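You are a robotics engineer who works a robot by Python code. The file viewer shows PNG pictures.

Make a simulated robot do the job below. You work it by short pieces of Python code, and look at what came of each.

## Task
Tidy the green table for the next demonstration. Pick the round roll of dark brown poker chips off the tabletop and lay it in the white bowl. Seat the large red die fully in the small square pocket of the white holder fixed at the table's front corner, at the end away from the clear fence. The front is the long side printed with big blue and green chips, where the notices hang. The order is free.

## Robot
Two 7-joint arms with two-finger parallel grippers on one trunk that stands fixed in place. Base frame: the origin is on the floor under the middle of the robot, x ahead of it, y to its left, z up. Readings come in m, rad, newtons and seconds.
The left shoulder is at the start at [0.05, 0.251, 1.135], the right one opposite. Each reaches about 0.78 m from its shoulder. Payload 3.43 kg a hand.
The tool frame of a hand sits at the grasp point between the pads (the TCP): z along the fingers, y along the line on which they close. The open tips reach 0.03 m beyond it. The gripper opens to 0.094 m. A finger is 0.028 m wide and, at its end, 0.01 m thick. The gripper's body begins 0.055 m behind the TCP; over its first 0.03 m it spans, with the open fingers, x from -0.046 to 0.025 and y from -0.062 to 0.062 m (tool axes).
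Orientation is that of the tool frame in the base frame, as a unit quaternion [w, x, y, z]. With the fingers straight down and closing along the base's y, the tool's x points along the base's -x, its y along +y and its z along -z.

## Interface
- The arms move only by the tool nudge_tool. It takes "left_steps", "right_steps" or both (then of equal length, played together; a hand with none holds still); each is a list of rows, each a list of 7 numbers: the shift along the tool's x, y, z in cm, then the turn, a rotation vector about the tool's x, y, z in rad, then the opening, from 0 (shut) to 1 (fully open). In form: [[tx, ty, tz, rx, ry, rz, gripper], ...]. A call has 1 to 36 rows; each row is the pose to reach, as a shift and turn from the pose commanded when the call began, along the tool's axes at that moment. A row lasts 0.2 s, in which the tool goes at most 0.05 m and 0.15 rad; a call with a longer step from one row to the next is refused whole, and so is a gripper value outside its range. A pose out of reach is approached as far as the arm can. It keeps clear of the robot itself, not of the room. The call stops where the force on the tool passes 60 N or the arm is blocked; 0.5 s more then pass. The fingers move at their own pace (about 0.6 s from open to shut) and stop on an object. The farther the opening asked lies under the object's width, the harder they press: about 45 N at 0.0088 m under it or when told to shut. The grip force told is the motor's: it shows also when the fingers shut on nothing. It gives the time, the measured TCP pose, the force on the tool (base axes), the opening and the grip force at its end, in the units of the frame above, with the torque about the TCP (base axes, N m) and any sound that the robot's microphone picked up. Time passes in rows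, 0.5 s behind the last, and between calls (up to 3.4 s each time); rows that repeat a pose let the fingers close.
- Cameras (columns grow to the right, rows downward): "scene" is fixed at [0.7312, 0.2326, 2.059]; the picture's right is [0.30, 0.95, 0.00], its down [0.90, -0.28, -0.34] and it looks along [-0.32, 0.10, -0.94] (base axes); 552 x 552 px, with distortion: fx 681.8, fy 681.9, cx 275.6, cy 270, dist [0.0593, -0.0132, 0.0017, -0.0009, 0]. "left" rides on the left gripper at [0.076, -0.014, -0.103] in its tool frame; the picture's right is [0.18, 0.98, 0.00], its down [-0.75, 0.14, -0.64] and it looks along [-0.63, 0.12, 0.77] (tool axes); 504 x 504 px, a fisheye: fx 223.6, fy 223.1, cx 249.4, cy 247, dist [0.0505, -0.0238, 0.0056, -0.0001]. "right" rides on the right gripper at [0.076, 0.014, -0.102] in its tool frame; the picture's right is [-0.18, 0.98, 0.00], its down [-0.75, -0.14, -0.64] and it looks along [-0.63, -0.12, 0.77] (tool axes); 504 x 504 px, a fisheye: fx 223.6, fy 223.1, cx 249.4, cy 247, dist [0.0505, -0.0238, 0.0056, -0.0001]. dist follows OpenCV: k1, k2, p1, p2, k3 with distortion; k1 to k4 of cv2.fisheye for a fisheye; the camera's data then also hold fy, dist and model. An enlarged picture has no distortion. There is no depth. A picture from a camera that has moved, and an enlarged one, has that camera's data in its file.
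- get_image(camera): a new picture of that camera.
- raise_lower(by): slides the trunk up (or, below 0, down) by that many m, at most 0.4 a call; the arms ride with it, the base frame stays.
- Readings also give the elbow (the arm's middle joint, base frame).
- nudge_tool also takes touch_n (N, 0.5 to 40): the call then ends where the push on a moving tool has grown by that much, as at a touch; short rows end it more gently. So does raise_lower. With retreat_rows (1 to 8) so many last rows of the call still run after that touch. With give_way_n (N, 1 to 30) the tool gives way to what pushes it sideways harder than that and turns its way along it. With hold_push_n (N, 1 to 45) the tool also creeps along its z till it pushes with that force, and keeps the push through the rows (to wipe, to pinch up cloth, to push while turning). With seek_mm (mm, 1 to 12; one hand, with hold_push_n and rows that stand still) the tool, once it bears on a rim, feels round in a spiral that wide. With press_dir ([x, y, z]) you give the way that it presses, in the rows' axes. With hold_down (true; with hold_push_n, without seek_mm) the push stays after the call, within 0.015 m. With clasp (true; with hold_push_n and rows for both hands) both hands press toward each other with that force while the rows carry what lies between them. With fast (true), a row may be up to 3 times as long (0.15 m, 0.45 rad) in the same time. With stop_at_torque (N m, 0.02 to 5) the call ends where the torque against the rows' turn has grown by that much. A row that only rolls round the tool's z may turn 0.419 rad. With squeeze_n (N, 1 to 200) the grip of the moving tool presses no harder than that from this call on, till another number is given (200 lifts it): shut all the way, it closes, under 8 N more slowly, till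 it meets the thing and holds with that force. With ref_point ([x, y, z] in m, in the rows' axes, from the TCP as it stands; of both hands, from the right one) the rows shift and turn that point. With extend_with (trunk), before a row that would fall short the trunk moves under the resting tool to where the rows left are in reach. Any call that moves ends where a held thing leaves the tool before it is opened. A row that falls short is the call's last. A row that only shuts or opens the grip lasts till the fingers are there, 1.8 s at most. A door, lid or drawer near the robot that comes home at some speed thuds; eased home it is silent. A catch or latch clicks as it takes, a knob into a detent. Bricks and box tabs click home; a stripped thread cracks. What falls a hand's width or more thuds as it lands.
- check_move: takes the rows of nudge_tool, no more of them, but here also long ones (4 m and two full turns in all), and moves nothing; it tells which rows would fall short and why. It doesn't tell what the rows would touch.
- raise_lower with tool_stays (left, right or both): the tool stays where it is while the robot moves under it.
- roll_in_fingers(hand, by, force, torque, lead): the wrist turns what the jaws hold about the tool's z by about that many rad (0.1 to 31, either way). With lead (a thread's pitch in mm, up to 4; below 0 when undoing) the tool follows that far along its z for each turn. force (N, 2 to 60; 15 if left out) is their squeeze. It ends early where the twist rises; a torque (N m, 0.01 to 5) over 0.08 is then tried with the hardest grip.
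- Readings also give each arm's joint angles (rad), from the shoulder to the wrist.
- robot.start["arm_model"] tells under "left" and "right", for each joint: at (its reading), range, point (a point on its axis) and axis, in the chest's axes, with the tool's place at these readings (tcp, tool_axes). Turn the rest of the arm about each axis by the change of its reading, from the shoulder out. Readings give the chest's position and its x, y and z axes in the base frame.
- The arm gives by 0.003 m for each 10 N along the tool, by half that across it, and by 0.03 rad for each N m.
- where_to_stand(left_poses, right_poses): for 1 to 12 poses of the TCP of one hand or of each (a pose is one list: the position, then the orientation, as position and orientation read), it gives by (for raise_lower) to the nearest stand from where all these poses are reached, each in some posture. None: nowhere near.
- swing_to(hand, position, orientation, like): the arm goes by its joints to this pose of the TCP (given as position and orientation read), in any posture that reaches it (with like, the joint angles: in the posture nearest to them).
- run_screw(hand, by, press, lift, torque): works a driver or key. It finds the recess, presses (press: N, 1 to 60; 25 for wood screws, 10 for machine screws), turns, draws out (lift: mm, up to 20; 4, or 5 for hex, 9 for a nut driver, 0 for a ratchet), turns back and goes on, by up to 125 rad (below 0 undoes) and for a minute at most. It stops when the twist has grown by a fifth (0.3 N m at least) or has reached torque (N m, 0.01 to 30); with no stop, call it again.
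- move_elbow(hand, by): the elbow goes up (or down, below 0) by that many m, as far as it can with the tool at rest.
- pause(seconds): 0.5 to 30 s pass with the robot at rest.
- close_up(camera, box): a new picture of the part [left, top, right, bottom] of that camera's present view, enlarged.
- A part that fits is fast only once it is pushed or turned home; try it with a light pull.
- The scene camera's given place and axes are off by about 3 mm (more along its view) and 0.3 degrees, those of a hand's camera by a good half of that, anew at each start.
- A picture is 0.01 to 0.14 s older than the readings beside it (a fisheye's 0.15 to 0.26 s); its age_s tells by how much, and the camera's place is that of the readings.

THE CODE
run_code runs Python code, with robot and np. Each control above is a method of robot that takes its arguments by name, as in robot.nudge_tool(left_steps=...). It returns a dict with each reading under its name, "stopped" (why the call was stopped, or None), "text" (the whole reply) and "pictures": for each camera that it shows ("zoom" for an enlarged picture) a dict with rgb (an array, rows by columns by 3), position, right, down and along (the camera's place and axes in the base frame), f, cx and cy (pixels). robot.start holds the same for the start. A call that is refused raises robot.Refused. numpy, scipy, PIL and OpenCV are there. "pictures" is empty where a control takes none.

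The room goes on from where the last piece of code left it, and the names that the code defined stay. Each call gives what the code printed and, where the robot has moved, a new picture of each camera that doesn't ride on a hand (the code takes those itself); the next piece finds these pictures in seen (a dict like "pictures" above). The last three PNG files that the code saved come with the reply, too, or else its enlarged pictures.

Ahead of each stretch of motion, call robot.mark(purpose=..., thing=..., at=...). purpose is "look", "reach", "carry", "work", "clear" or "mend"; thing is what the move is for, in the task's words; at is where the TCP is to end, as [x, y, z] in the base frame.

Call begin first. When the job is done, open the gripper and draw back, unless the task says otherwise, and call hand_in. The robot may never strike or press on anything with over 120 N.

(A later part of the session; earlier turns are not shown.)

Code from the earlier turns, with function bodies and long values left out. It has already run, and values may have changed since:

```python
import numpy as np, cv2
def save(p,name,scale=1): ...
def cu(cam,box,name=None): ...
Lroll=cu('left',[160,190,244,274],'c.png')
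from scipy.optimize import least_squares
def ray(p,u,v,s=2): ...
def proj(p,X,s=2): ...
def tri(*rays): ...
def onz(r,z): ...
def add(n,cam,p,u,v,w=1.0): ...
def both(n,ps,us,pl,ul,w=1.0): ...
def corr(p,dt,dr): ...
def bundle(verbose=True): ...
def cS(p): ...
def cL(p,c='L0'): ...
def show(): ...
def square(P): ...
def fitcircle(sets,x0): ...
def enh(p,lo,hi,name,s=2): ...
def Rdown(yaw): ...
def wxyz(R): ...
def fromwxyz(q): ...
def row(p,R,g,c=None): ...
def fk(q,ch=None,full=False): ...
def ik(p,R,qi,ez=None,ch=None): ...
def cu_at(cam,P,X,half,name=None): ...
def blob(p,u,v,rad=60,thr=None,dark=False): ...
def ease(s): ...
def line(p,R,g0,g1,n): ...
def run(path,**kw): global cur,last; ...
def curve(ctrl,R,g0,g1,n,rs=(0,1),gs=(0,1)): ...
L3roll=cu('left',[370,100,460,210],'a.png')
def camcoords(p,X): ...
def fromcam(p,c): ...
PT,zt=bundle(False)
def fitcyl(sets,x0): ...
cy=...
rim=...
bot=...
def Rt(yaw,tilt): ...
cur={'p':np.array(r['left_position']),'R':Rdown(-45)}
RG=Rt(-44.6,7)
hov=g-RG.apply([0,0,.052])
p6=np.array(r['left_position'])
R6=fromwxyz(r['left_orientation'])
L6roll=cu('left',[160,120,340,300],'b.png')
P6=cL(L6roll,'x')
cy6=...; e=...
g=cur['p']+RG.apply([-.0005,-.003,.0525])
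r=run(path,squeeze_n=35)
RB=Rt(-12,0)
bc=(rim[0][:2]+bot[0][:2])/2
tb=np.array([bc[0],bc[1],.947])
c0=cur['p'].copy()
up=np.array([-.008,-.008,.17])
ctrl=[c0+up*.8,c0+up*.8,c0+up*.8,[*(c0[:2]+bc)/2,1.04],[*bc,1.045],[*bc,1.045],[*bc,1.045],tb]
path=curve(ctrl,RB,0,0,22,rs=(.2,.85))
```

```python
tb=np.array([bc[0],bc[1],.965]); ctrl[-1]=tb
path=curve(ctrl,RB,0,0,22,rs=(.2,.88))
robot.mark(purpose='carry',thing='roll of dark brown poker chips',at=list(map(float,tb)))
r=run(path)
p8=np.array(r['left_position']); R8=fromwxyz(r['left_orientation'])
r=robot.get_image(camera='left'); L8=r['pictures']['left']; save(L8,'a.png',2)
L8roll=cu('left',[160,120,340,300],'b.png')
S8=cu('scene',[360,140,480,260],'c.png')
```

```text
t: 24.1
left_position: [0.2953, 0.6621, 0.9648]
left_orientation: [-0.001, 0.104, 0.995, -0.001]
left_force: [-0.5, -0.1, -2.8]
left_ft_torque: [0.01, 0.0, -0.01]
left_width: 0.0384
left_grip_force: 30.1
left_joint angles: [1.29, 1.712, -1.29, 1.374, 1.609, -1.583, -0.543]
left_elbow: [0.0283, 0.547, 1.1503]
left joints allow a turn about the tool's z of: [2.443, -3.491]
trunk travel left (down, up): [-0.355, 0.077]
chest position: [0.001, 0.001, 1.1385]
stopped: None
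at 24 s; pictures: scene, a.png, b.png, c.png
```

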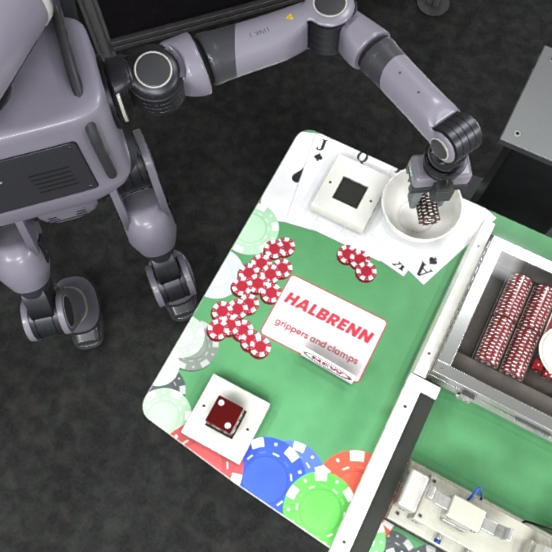

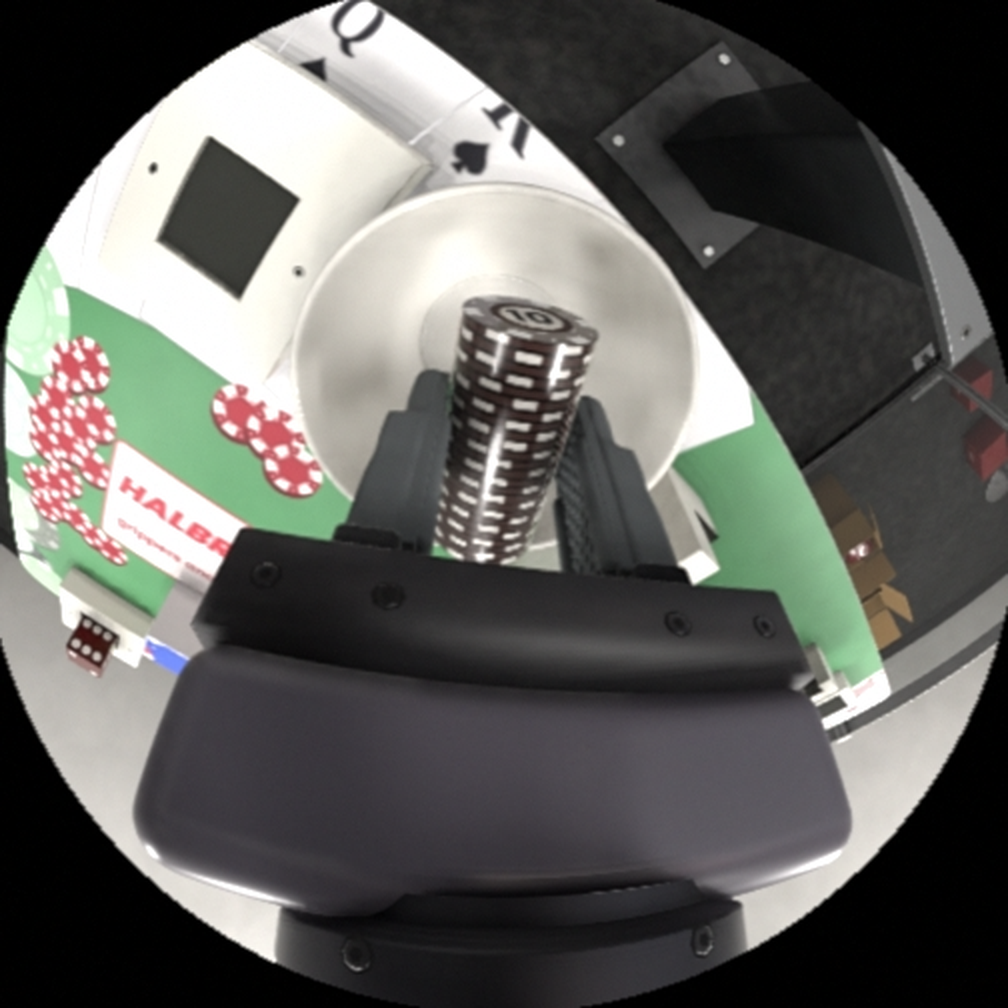

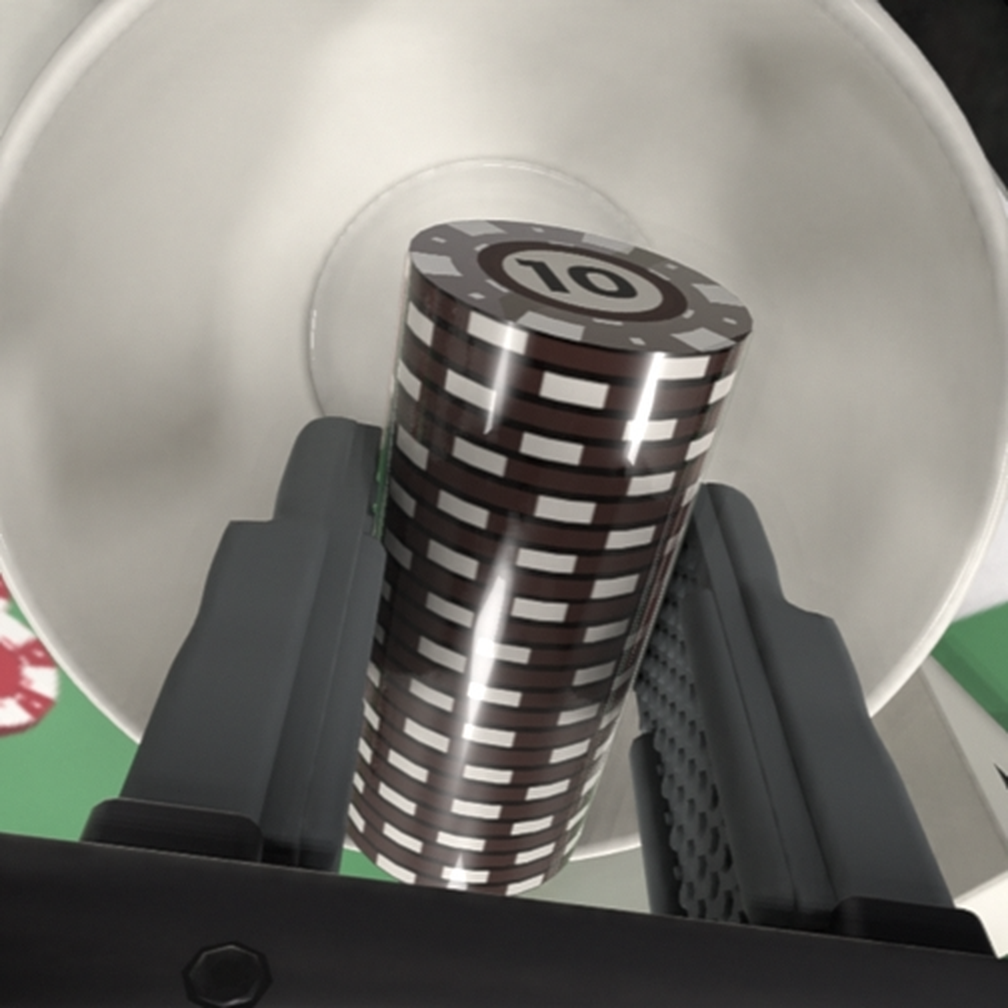

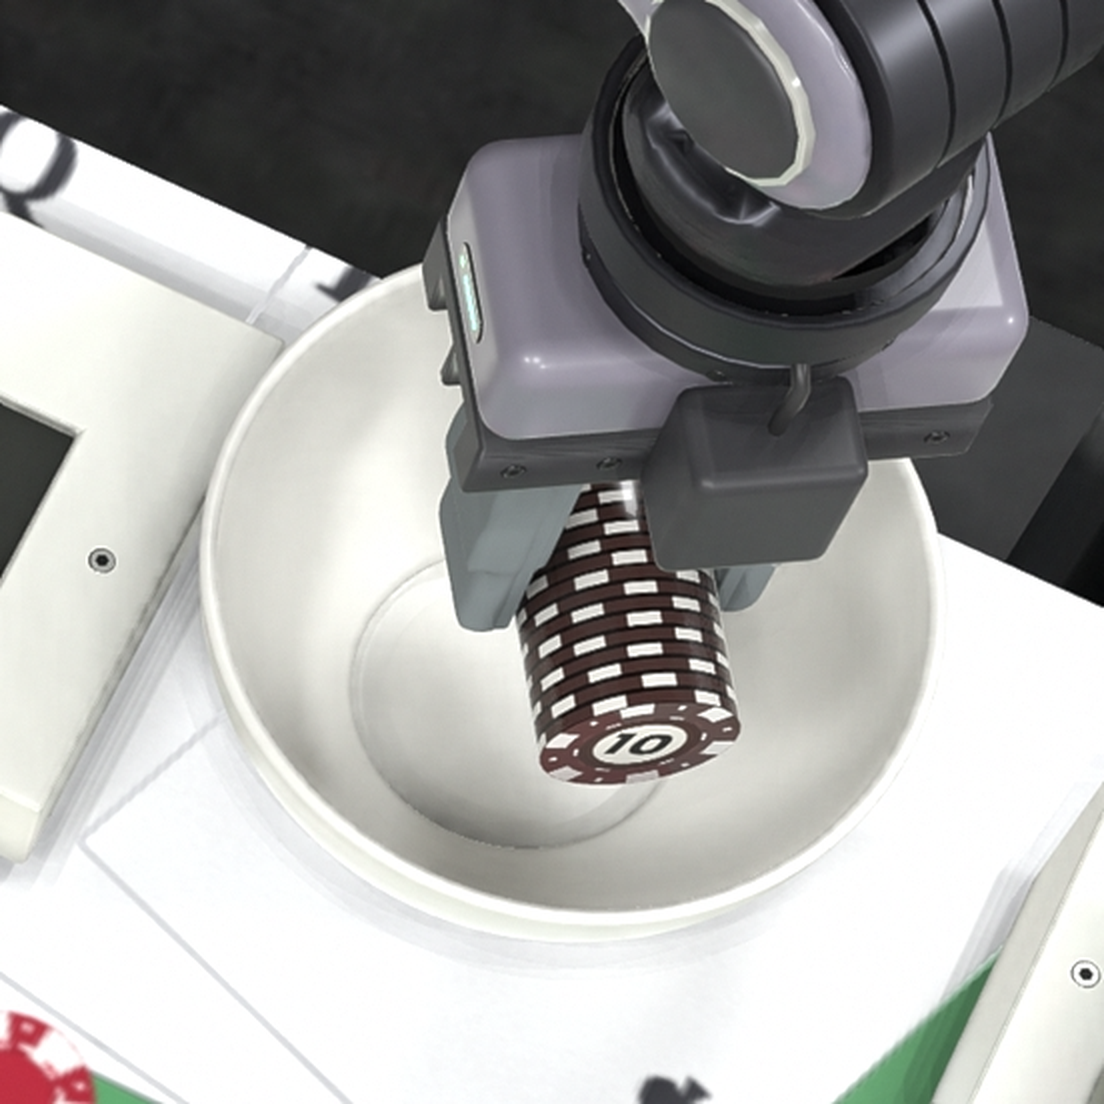

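```python
P8=cL(L8,'x'); P8z=cL(L8roll,'x')
def fitc2(sets,x0,R):
    def res(x): return [np.hypot(*(onz(ray(p,*uv),x[2])[:2]-x[:2]))-R for p,pts in sets for uv in pts]
    s=least_squares(res,x0); return s.x,np.abs(s.fun).max()
print('rim',fitc2([(P8,[(500,182),(292,355),(699,360),(340,245),(640,235)]),(P8z,[(135,742),(875,716),(605,857),(60,0),(880,0)])],[.295,.66,.93],.0747))
print('floor',fitc2([(P8z,[(490,157),(307,330),(360,213),(620,215),(322,410)])],[.295,.66,.87],.0342))
zc=p8[2]-.020
e1=onz(ray(P8z,582,281),zc); e2=onz(ray(cS(S8),640,744),zc); print(e1,e2,(e1+e2)/2,np.linalg.norm(e1-e2), e1-R8.apply([.0416,0,0]))
```

```text
rim (array([0.2927, 0.661 , 0.9274]), np.float64(0.002014928056253265))
floor (array([0.2936, 0.6607, 0.8662]), np.float64(0.00023028389276668476))
[0.255  0.6725 0.9448] [0.3384 0.6532 0.9448] [0.2967 0.6629 0.9448] 0.08561356772852691 [0.2957 0.6639 0.9447]
at 24 s; pictures: none, as the robot has not moved
```

```python
c0=cur['p'].copy(); sh=np.array([-.002,-.0027,0])
dz=[.005,.010,.015,.020,.025,.030,.034,.038,.041,.0435,.046,.048,.050,.052,.054,.056,.058,.060,.062]
path=[(c0+sh*min(1,d/.02)-[0,0,d],cur['R'],0) for d in dz]
robot.mark(purpose='carry',thing='roll of dark brown poker chips',at=[.2935,.659,.915])
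r=run(path,touch_n=3.5)
r=robot.get_image(camera='left'); L9=r['pictures']['left']; save(L9,'a.png',2)
L9roll=cu('left',[160,120,340,300],'b.png')
S9=cu('scene',[360,140,480,260],'c.png')
```

```text
t: 27.2
left_position: [0.2941, 0.6586, 0.9185]
left_orientation: [-0.001, 0.104, 0.995, -0.001]
left_force: [-1.3, -0.1, -2.1]
left_ft_torque: [-0.04, 0.02, 0.01]
left_width: 0.0384
left_grip_force: 30.0
left_joint angles: [1.222, 1.714, -1.386, 1.388, 1.649, -1.422, -0.536]
left_elbow: [0.0305, 0.5497, 1.1499]
left joints allow a turn about the tool's z of: [2.443, -3.491]
trunk travel left (down, up): [-0.354, 0.077]
chest position: [0.001, 0.0009, 1.1385]
stopped in row 13 (left hand): the force on the tool changed by as much as was asked; the commanded pose now lies on the row's line, as far along as the tool got
stopped: stopped in row 13 (left hand): the force on the tool changed by as much as was asked; the commanded pose now lies on the row's line, as far along as the tool got
at 27 s; pictures: scene, a.png, b.png, c.png
```

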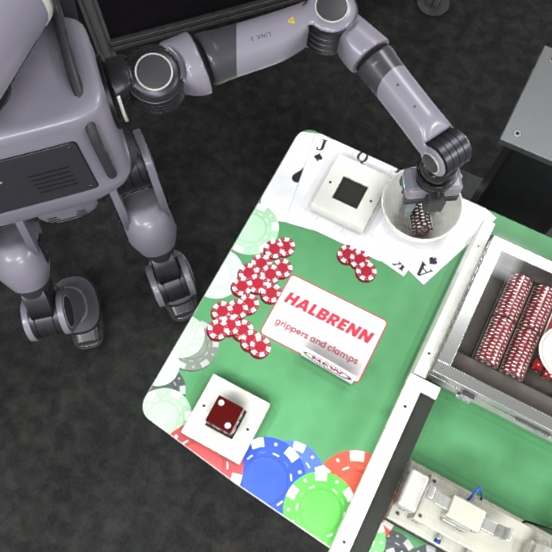

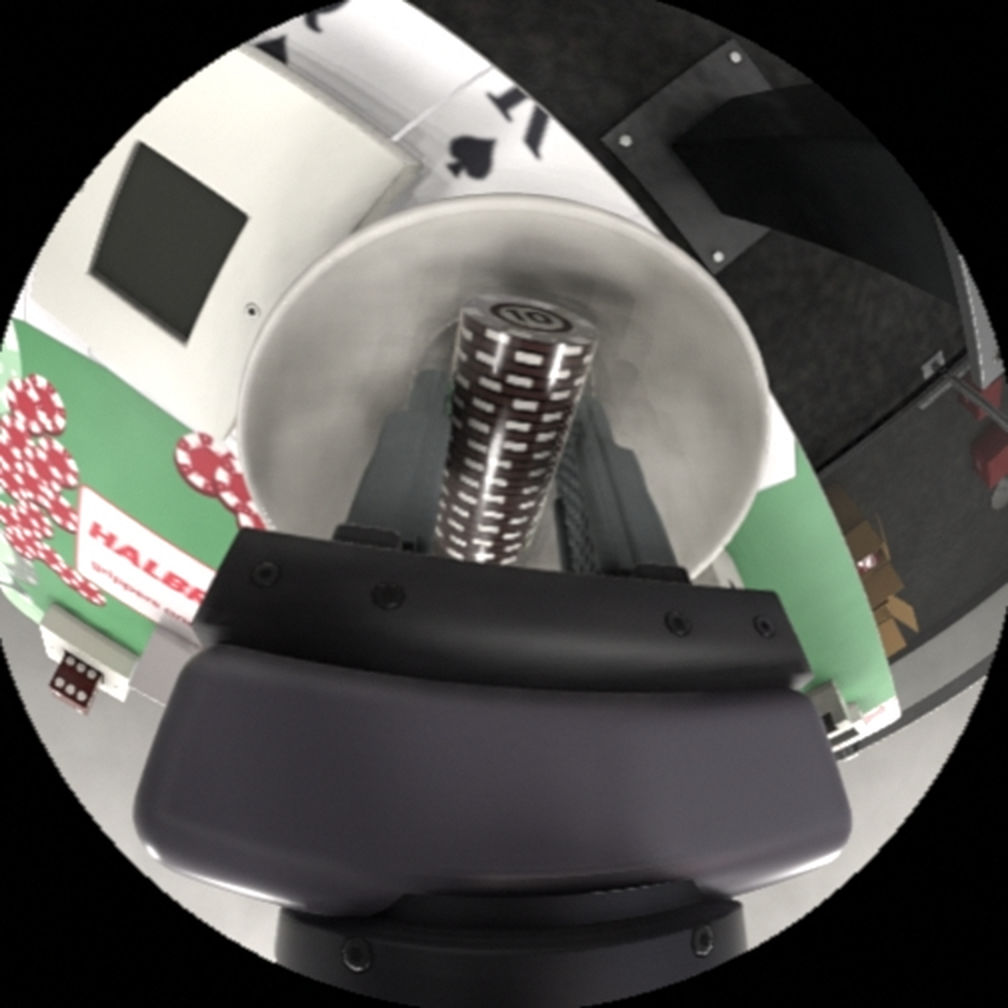

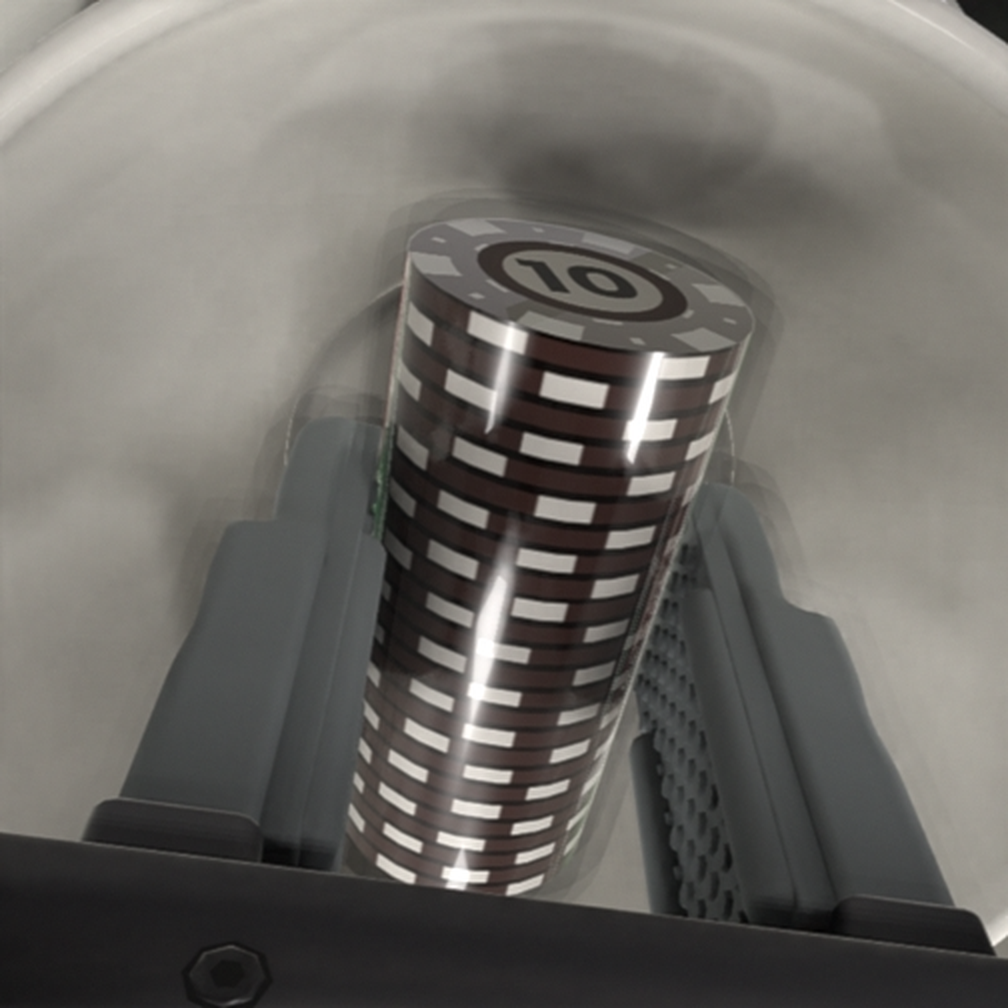

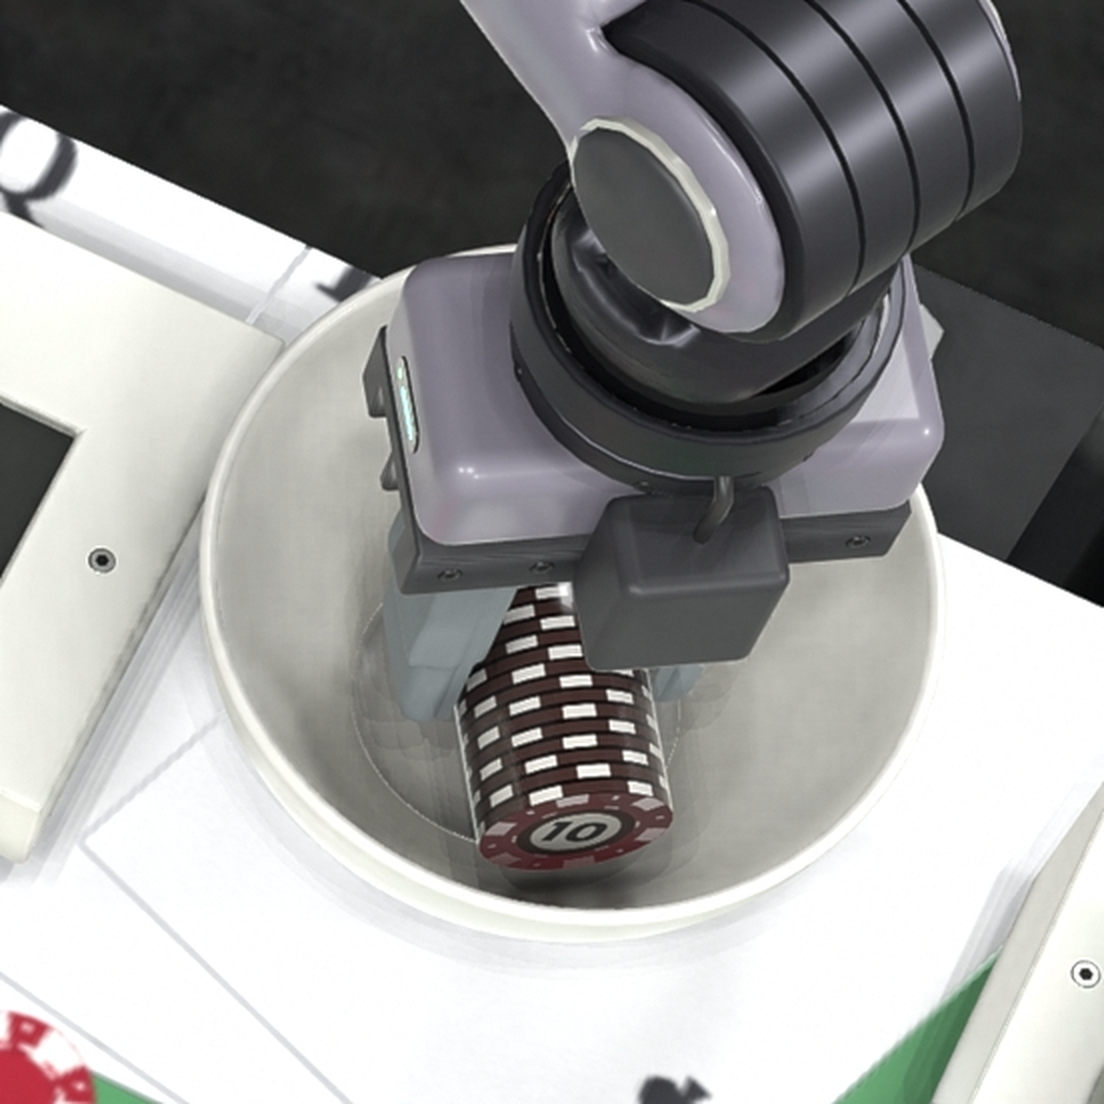

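```python
cur={'p':np.array([.2941,.6586,.9185]),'R':RB}
c0=cur['p']+[-.0005,0,-.001]
end=c0+[-.02,-.01,.15]
robot.mark(purpose='clear',thing='roll of dark brown poker chips',at=list(map(float,end)))
path=[(c0,RB,0.0),(c0,RB,.56)]
for d,gg,s in [(.007,.56,0),(.024,.58,0),(.048,.66,0),(.076,.8,.1),(.104,.95,.35),(.128,1,.65),(.144,1,.9),(.15,1,1)]:
    path.append((c0+[-.02*s,-.01*s,d],RB,gg))
r=run(path)
r=robot.get_image(camera='left'); L10=r['pictures']['left']; save(L10,'a.png',2)
S10=cu('scene',[360,140,480,260],'b.png')
S11=cu('scene',[170,280,400,510],'c.png')
```

```text
t: 29.9
left_position: [0.2726, 0.647, 1.0677]
left_orientation: [0.001, 0.104, 0.995, 0.0]
left_force: [0.1, 0.4, 0.0]
left_ft_torque: [-0.01, -0.02, -0.01]
left_width: 0.0944
left_grip_force: 0.2
left_joint angles: [1.353, 1.731, -0.993, 1.419, 1.55, -1.93, -0.515]
left_elbow: [0.024, 0.5479, 1.1557]
left joints allow a turn about the tool's z of: [2.443, -3.491]
trunk travel left (down, up): [-0.354, 0.077]
chest position: [0.0009, 0.0007, 1.1385]
stopped: None
at 30 s; pictures: scene, a.png, b.png, c.png
```

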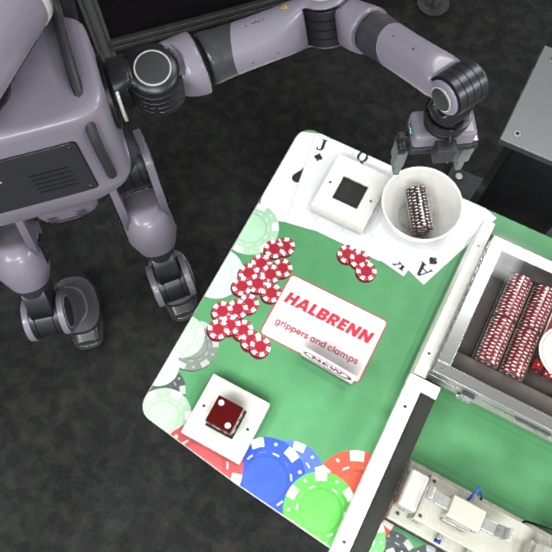

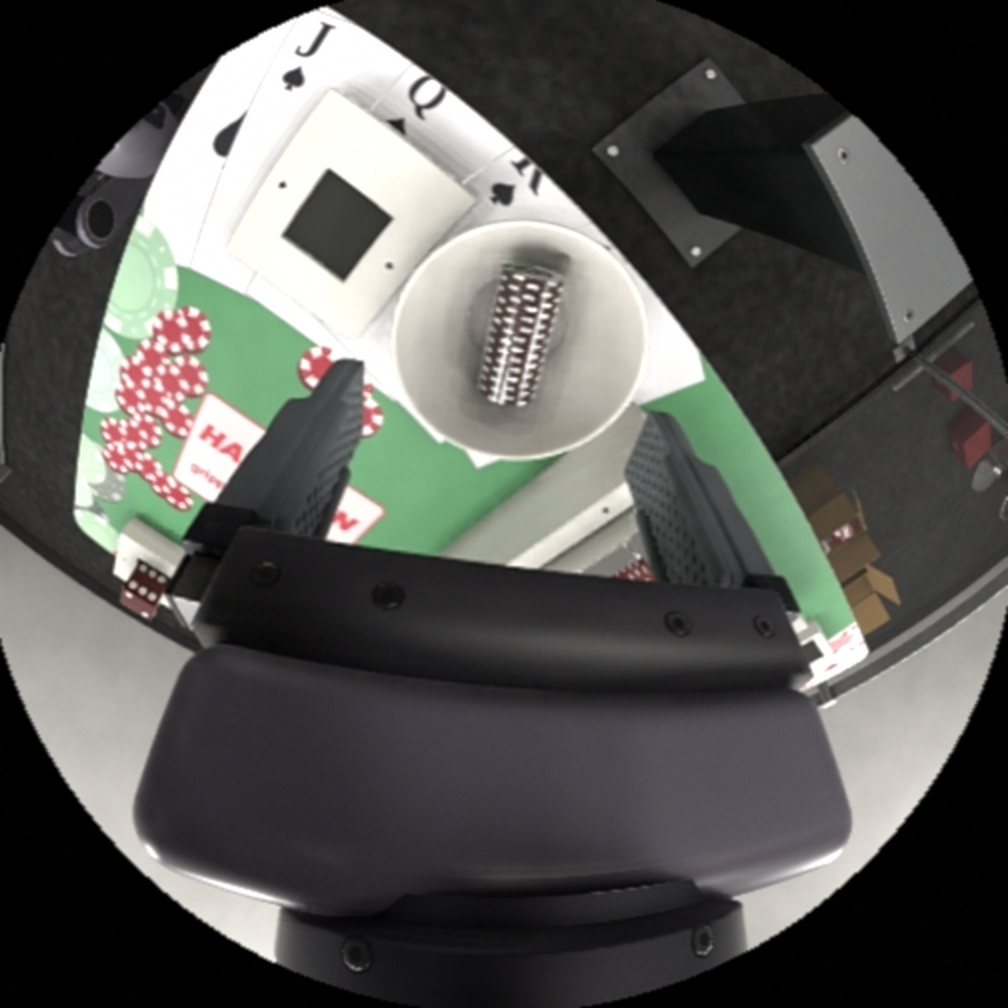

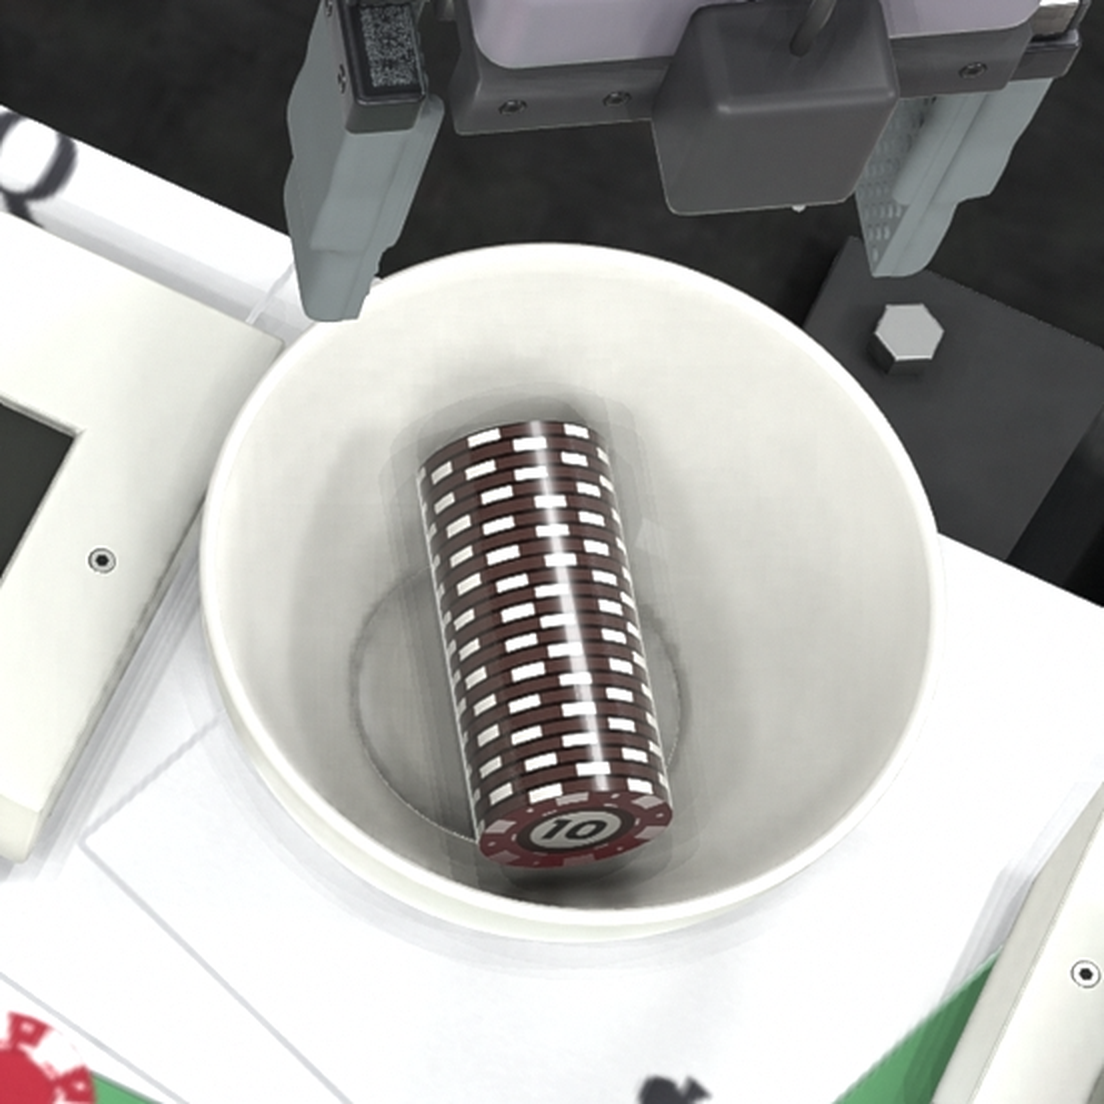

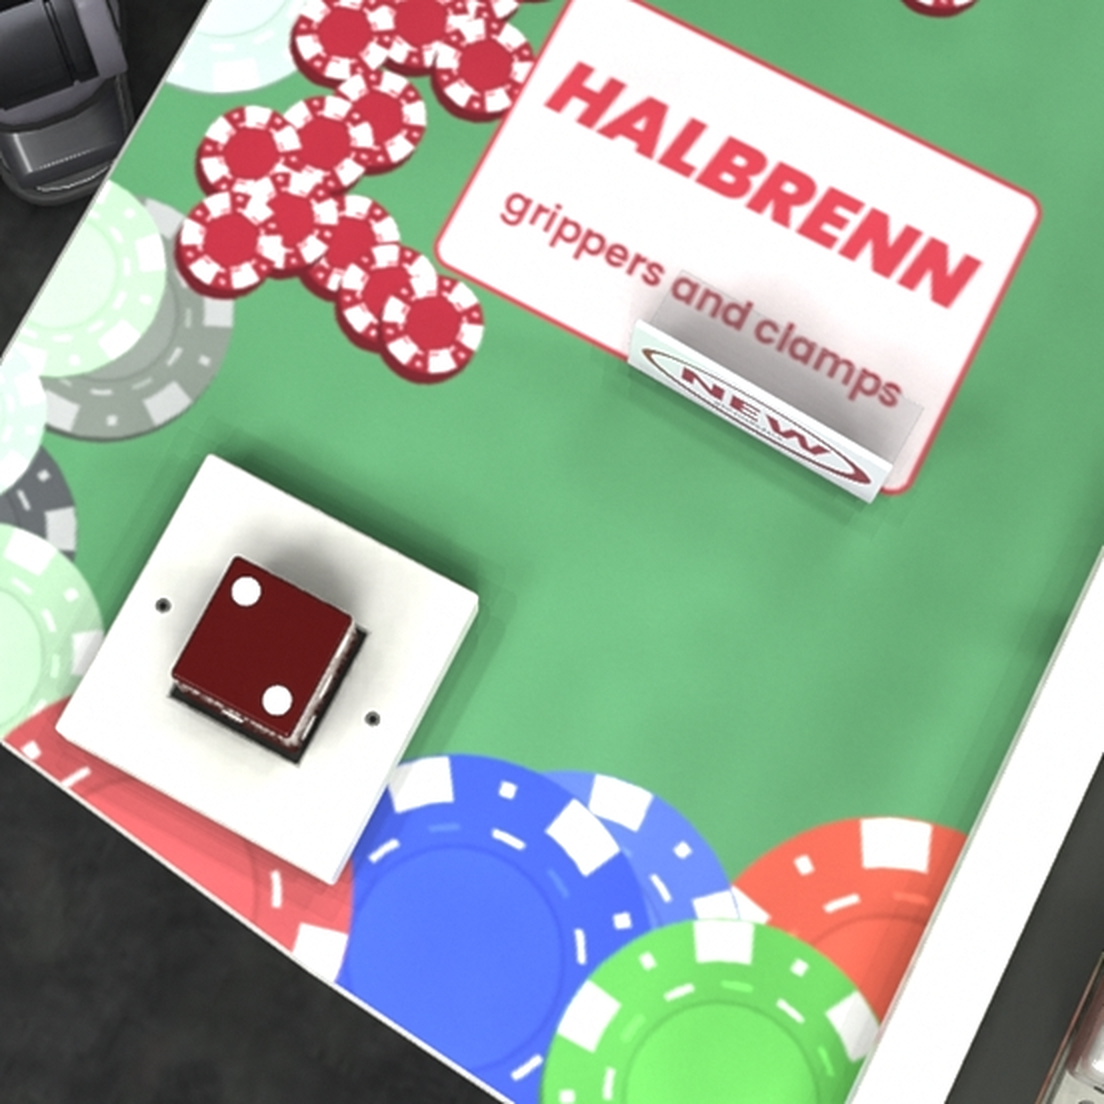

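```python
A=cu('right',[430,110,504,330],'a.png')
B=cu('left',[385,280,455,365],'b.png')
C=cu('left',[45,250,115,320],'c.png')
```

```text
at 30 s; pictures: a.png, b.png, c.png
```

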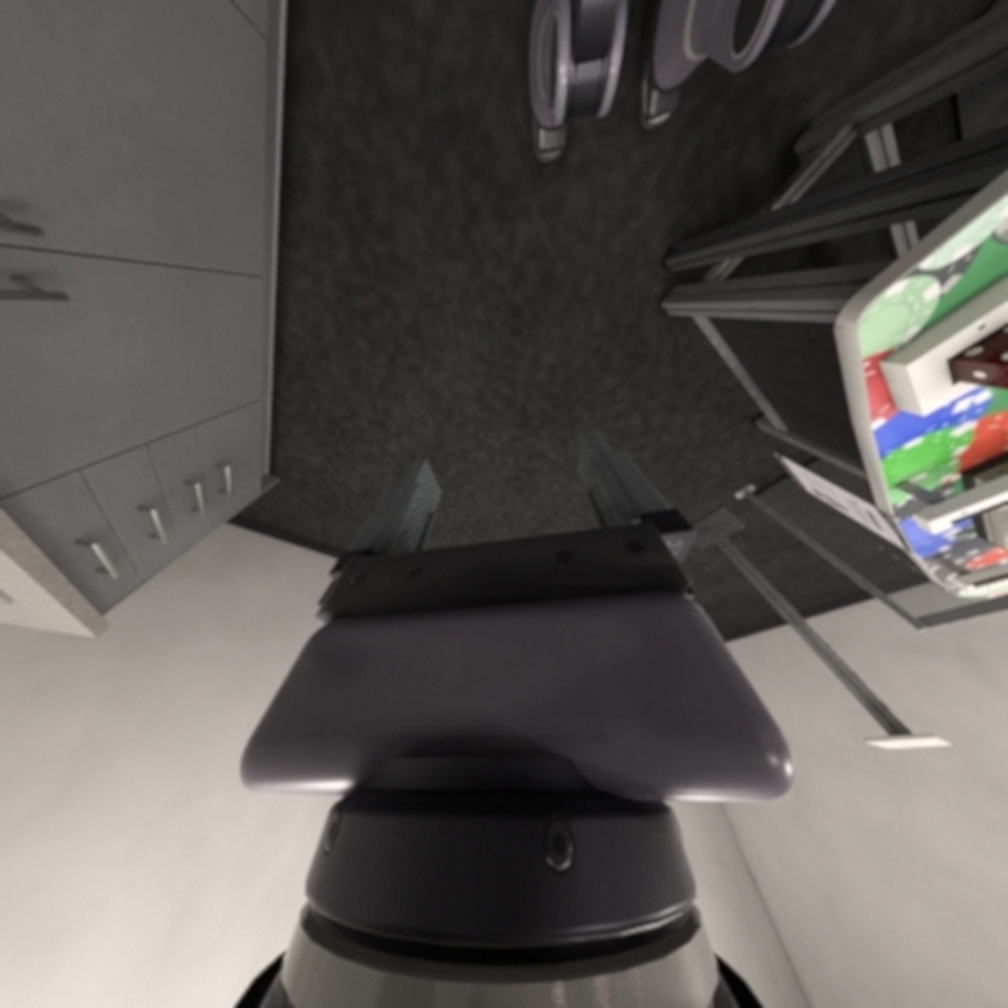

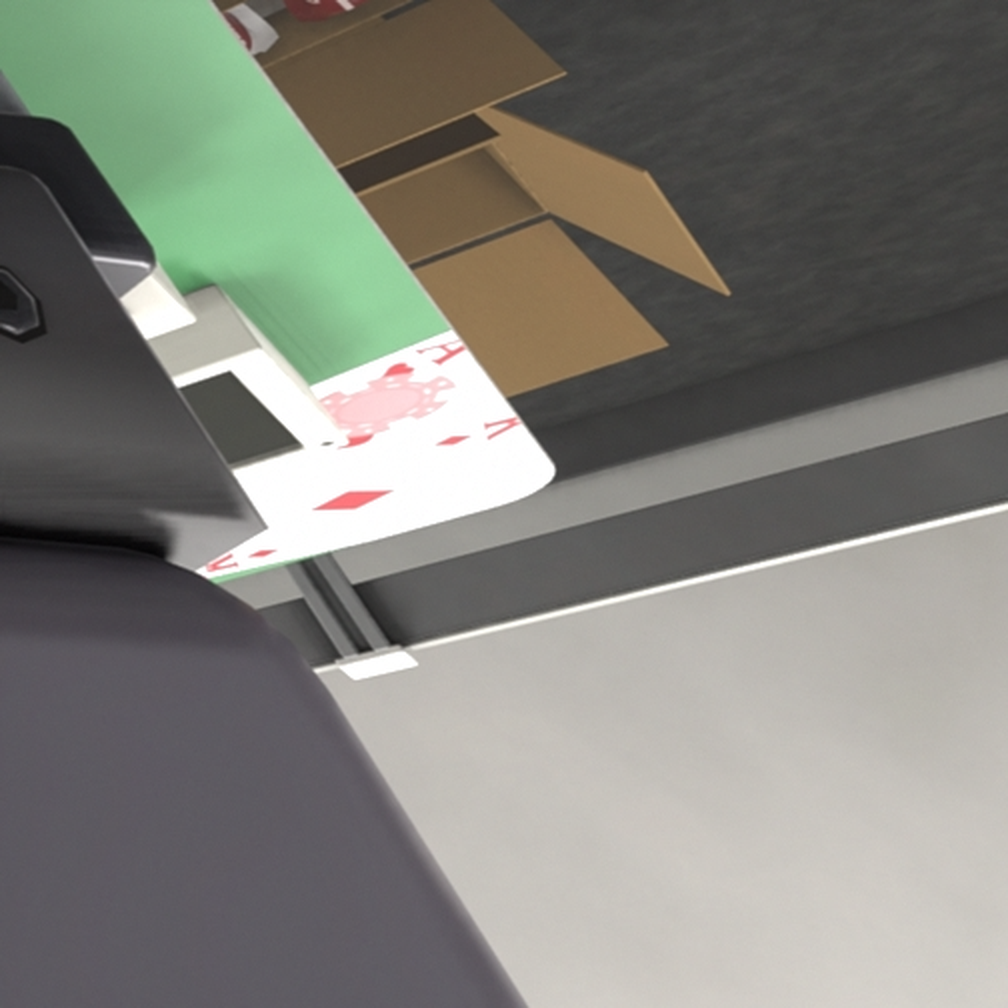

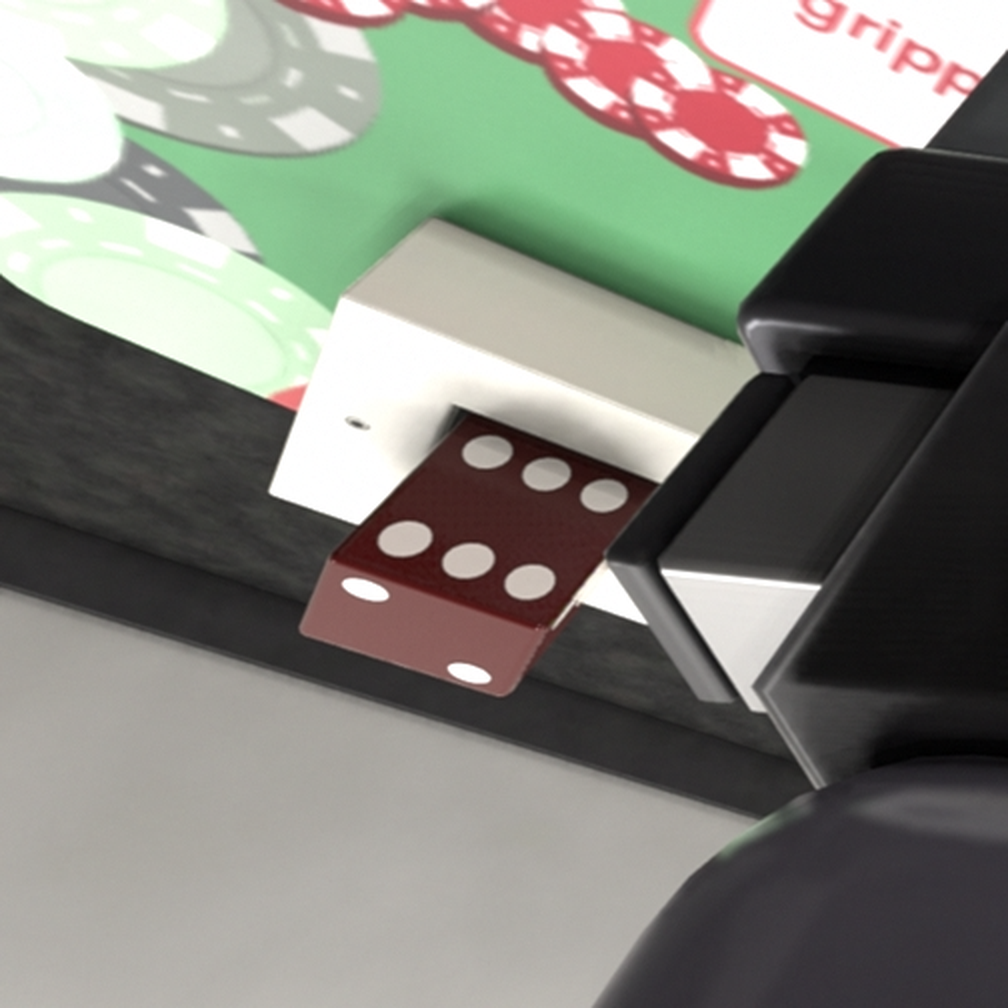

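Request:
hand_in()

```text
Handed in.
```

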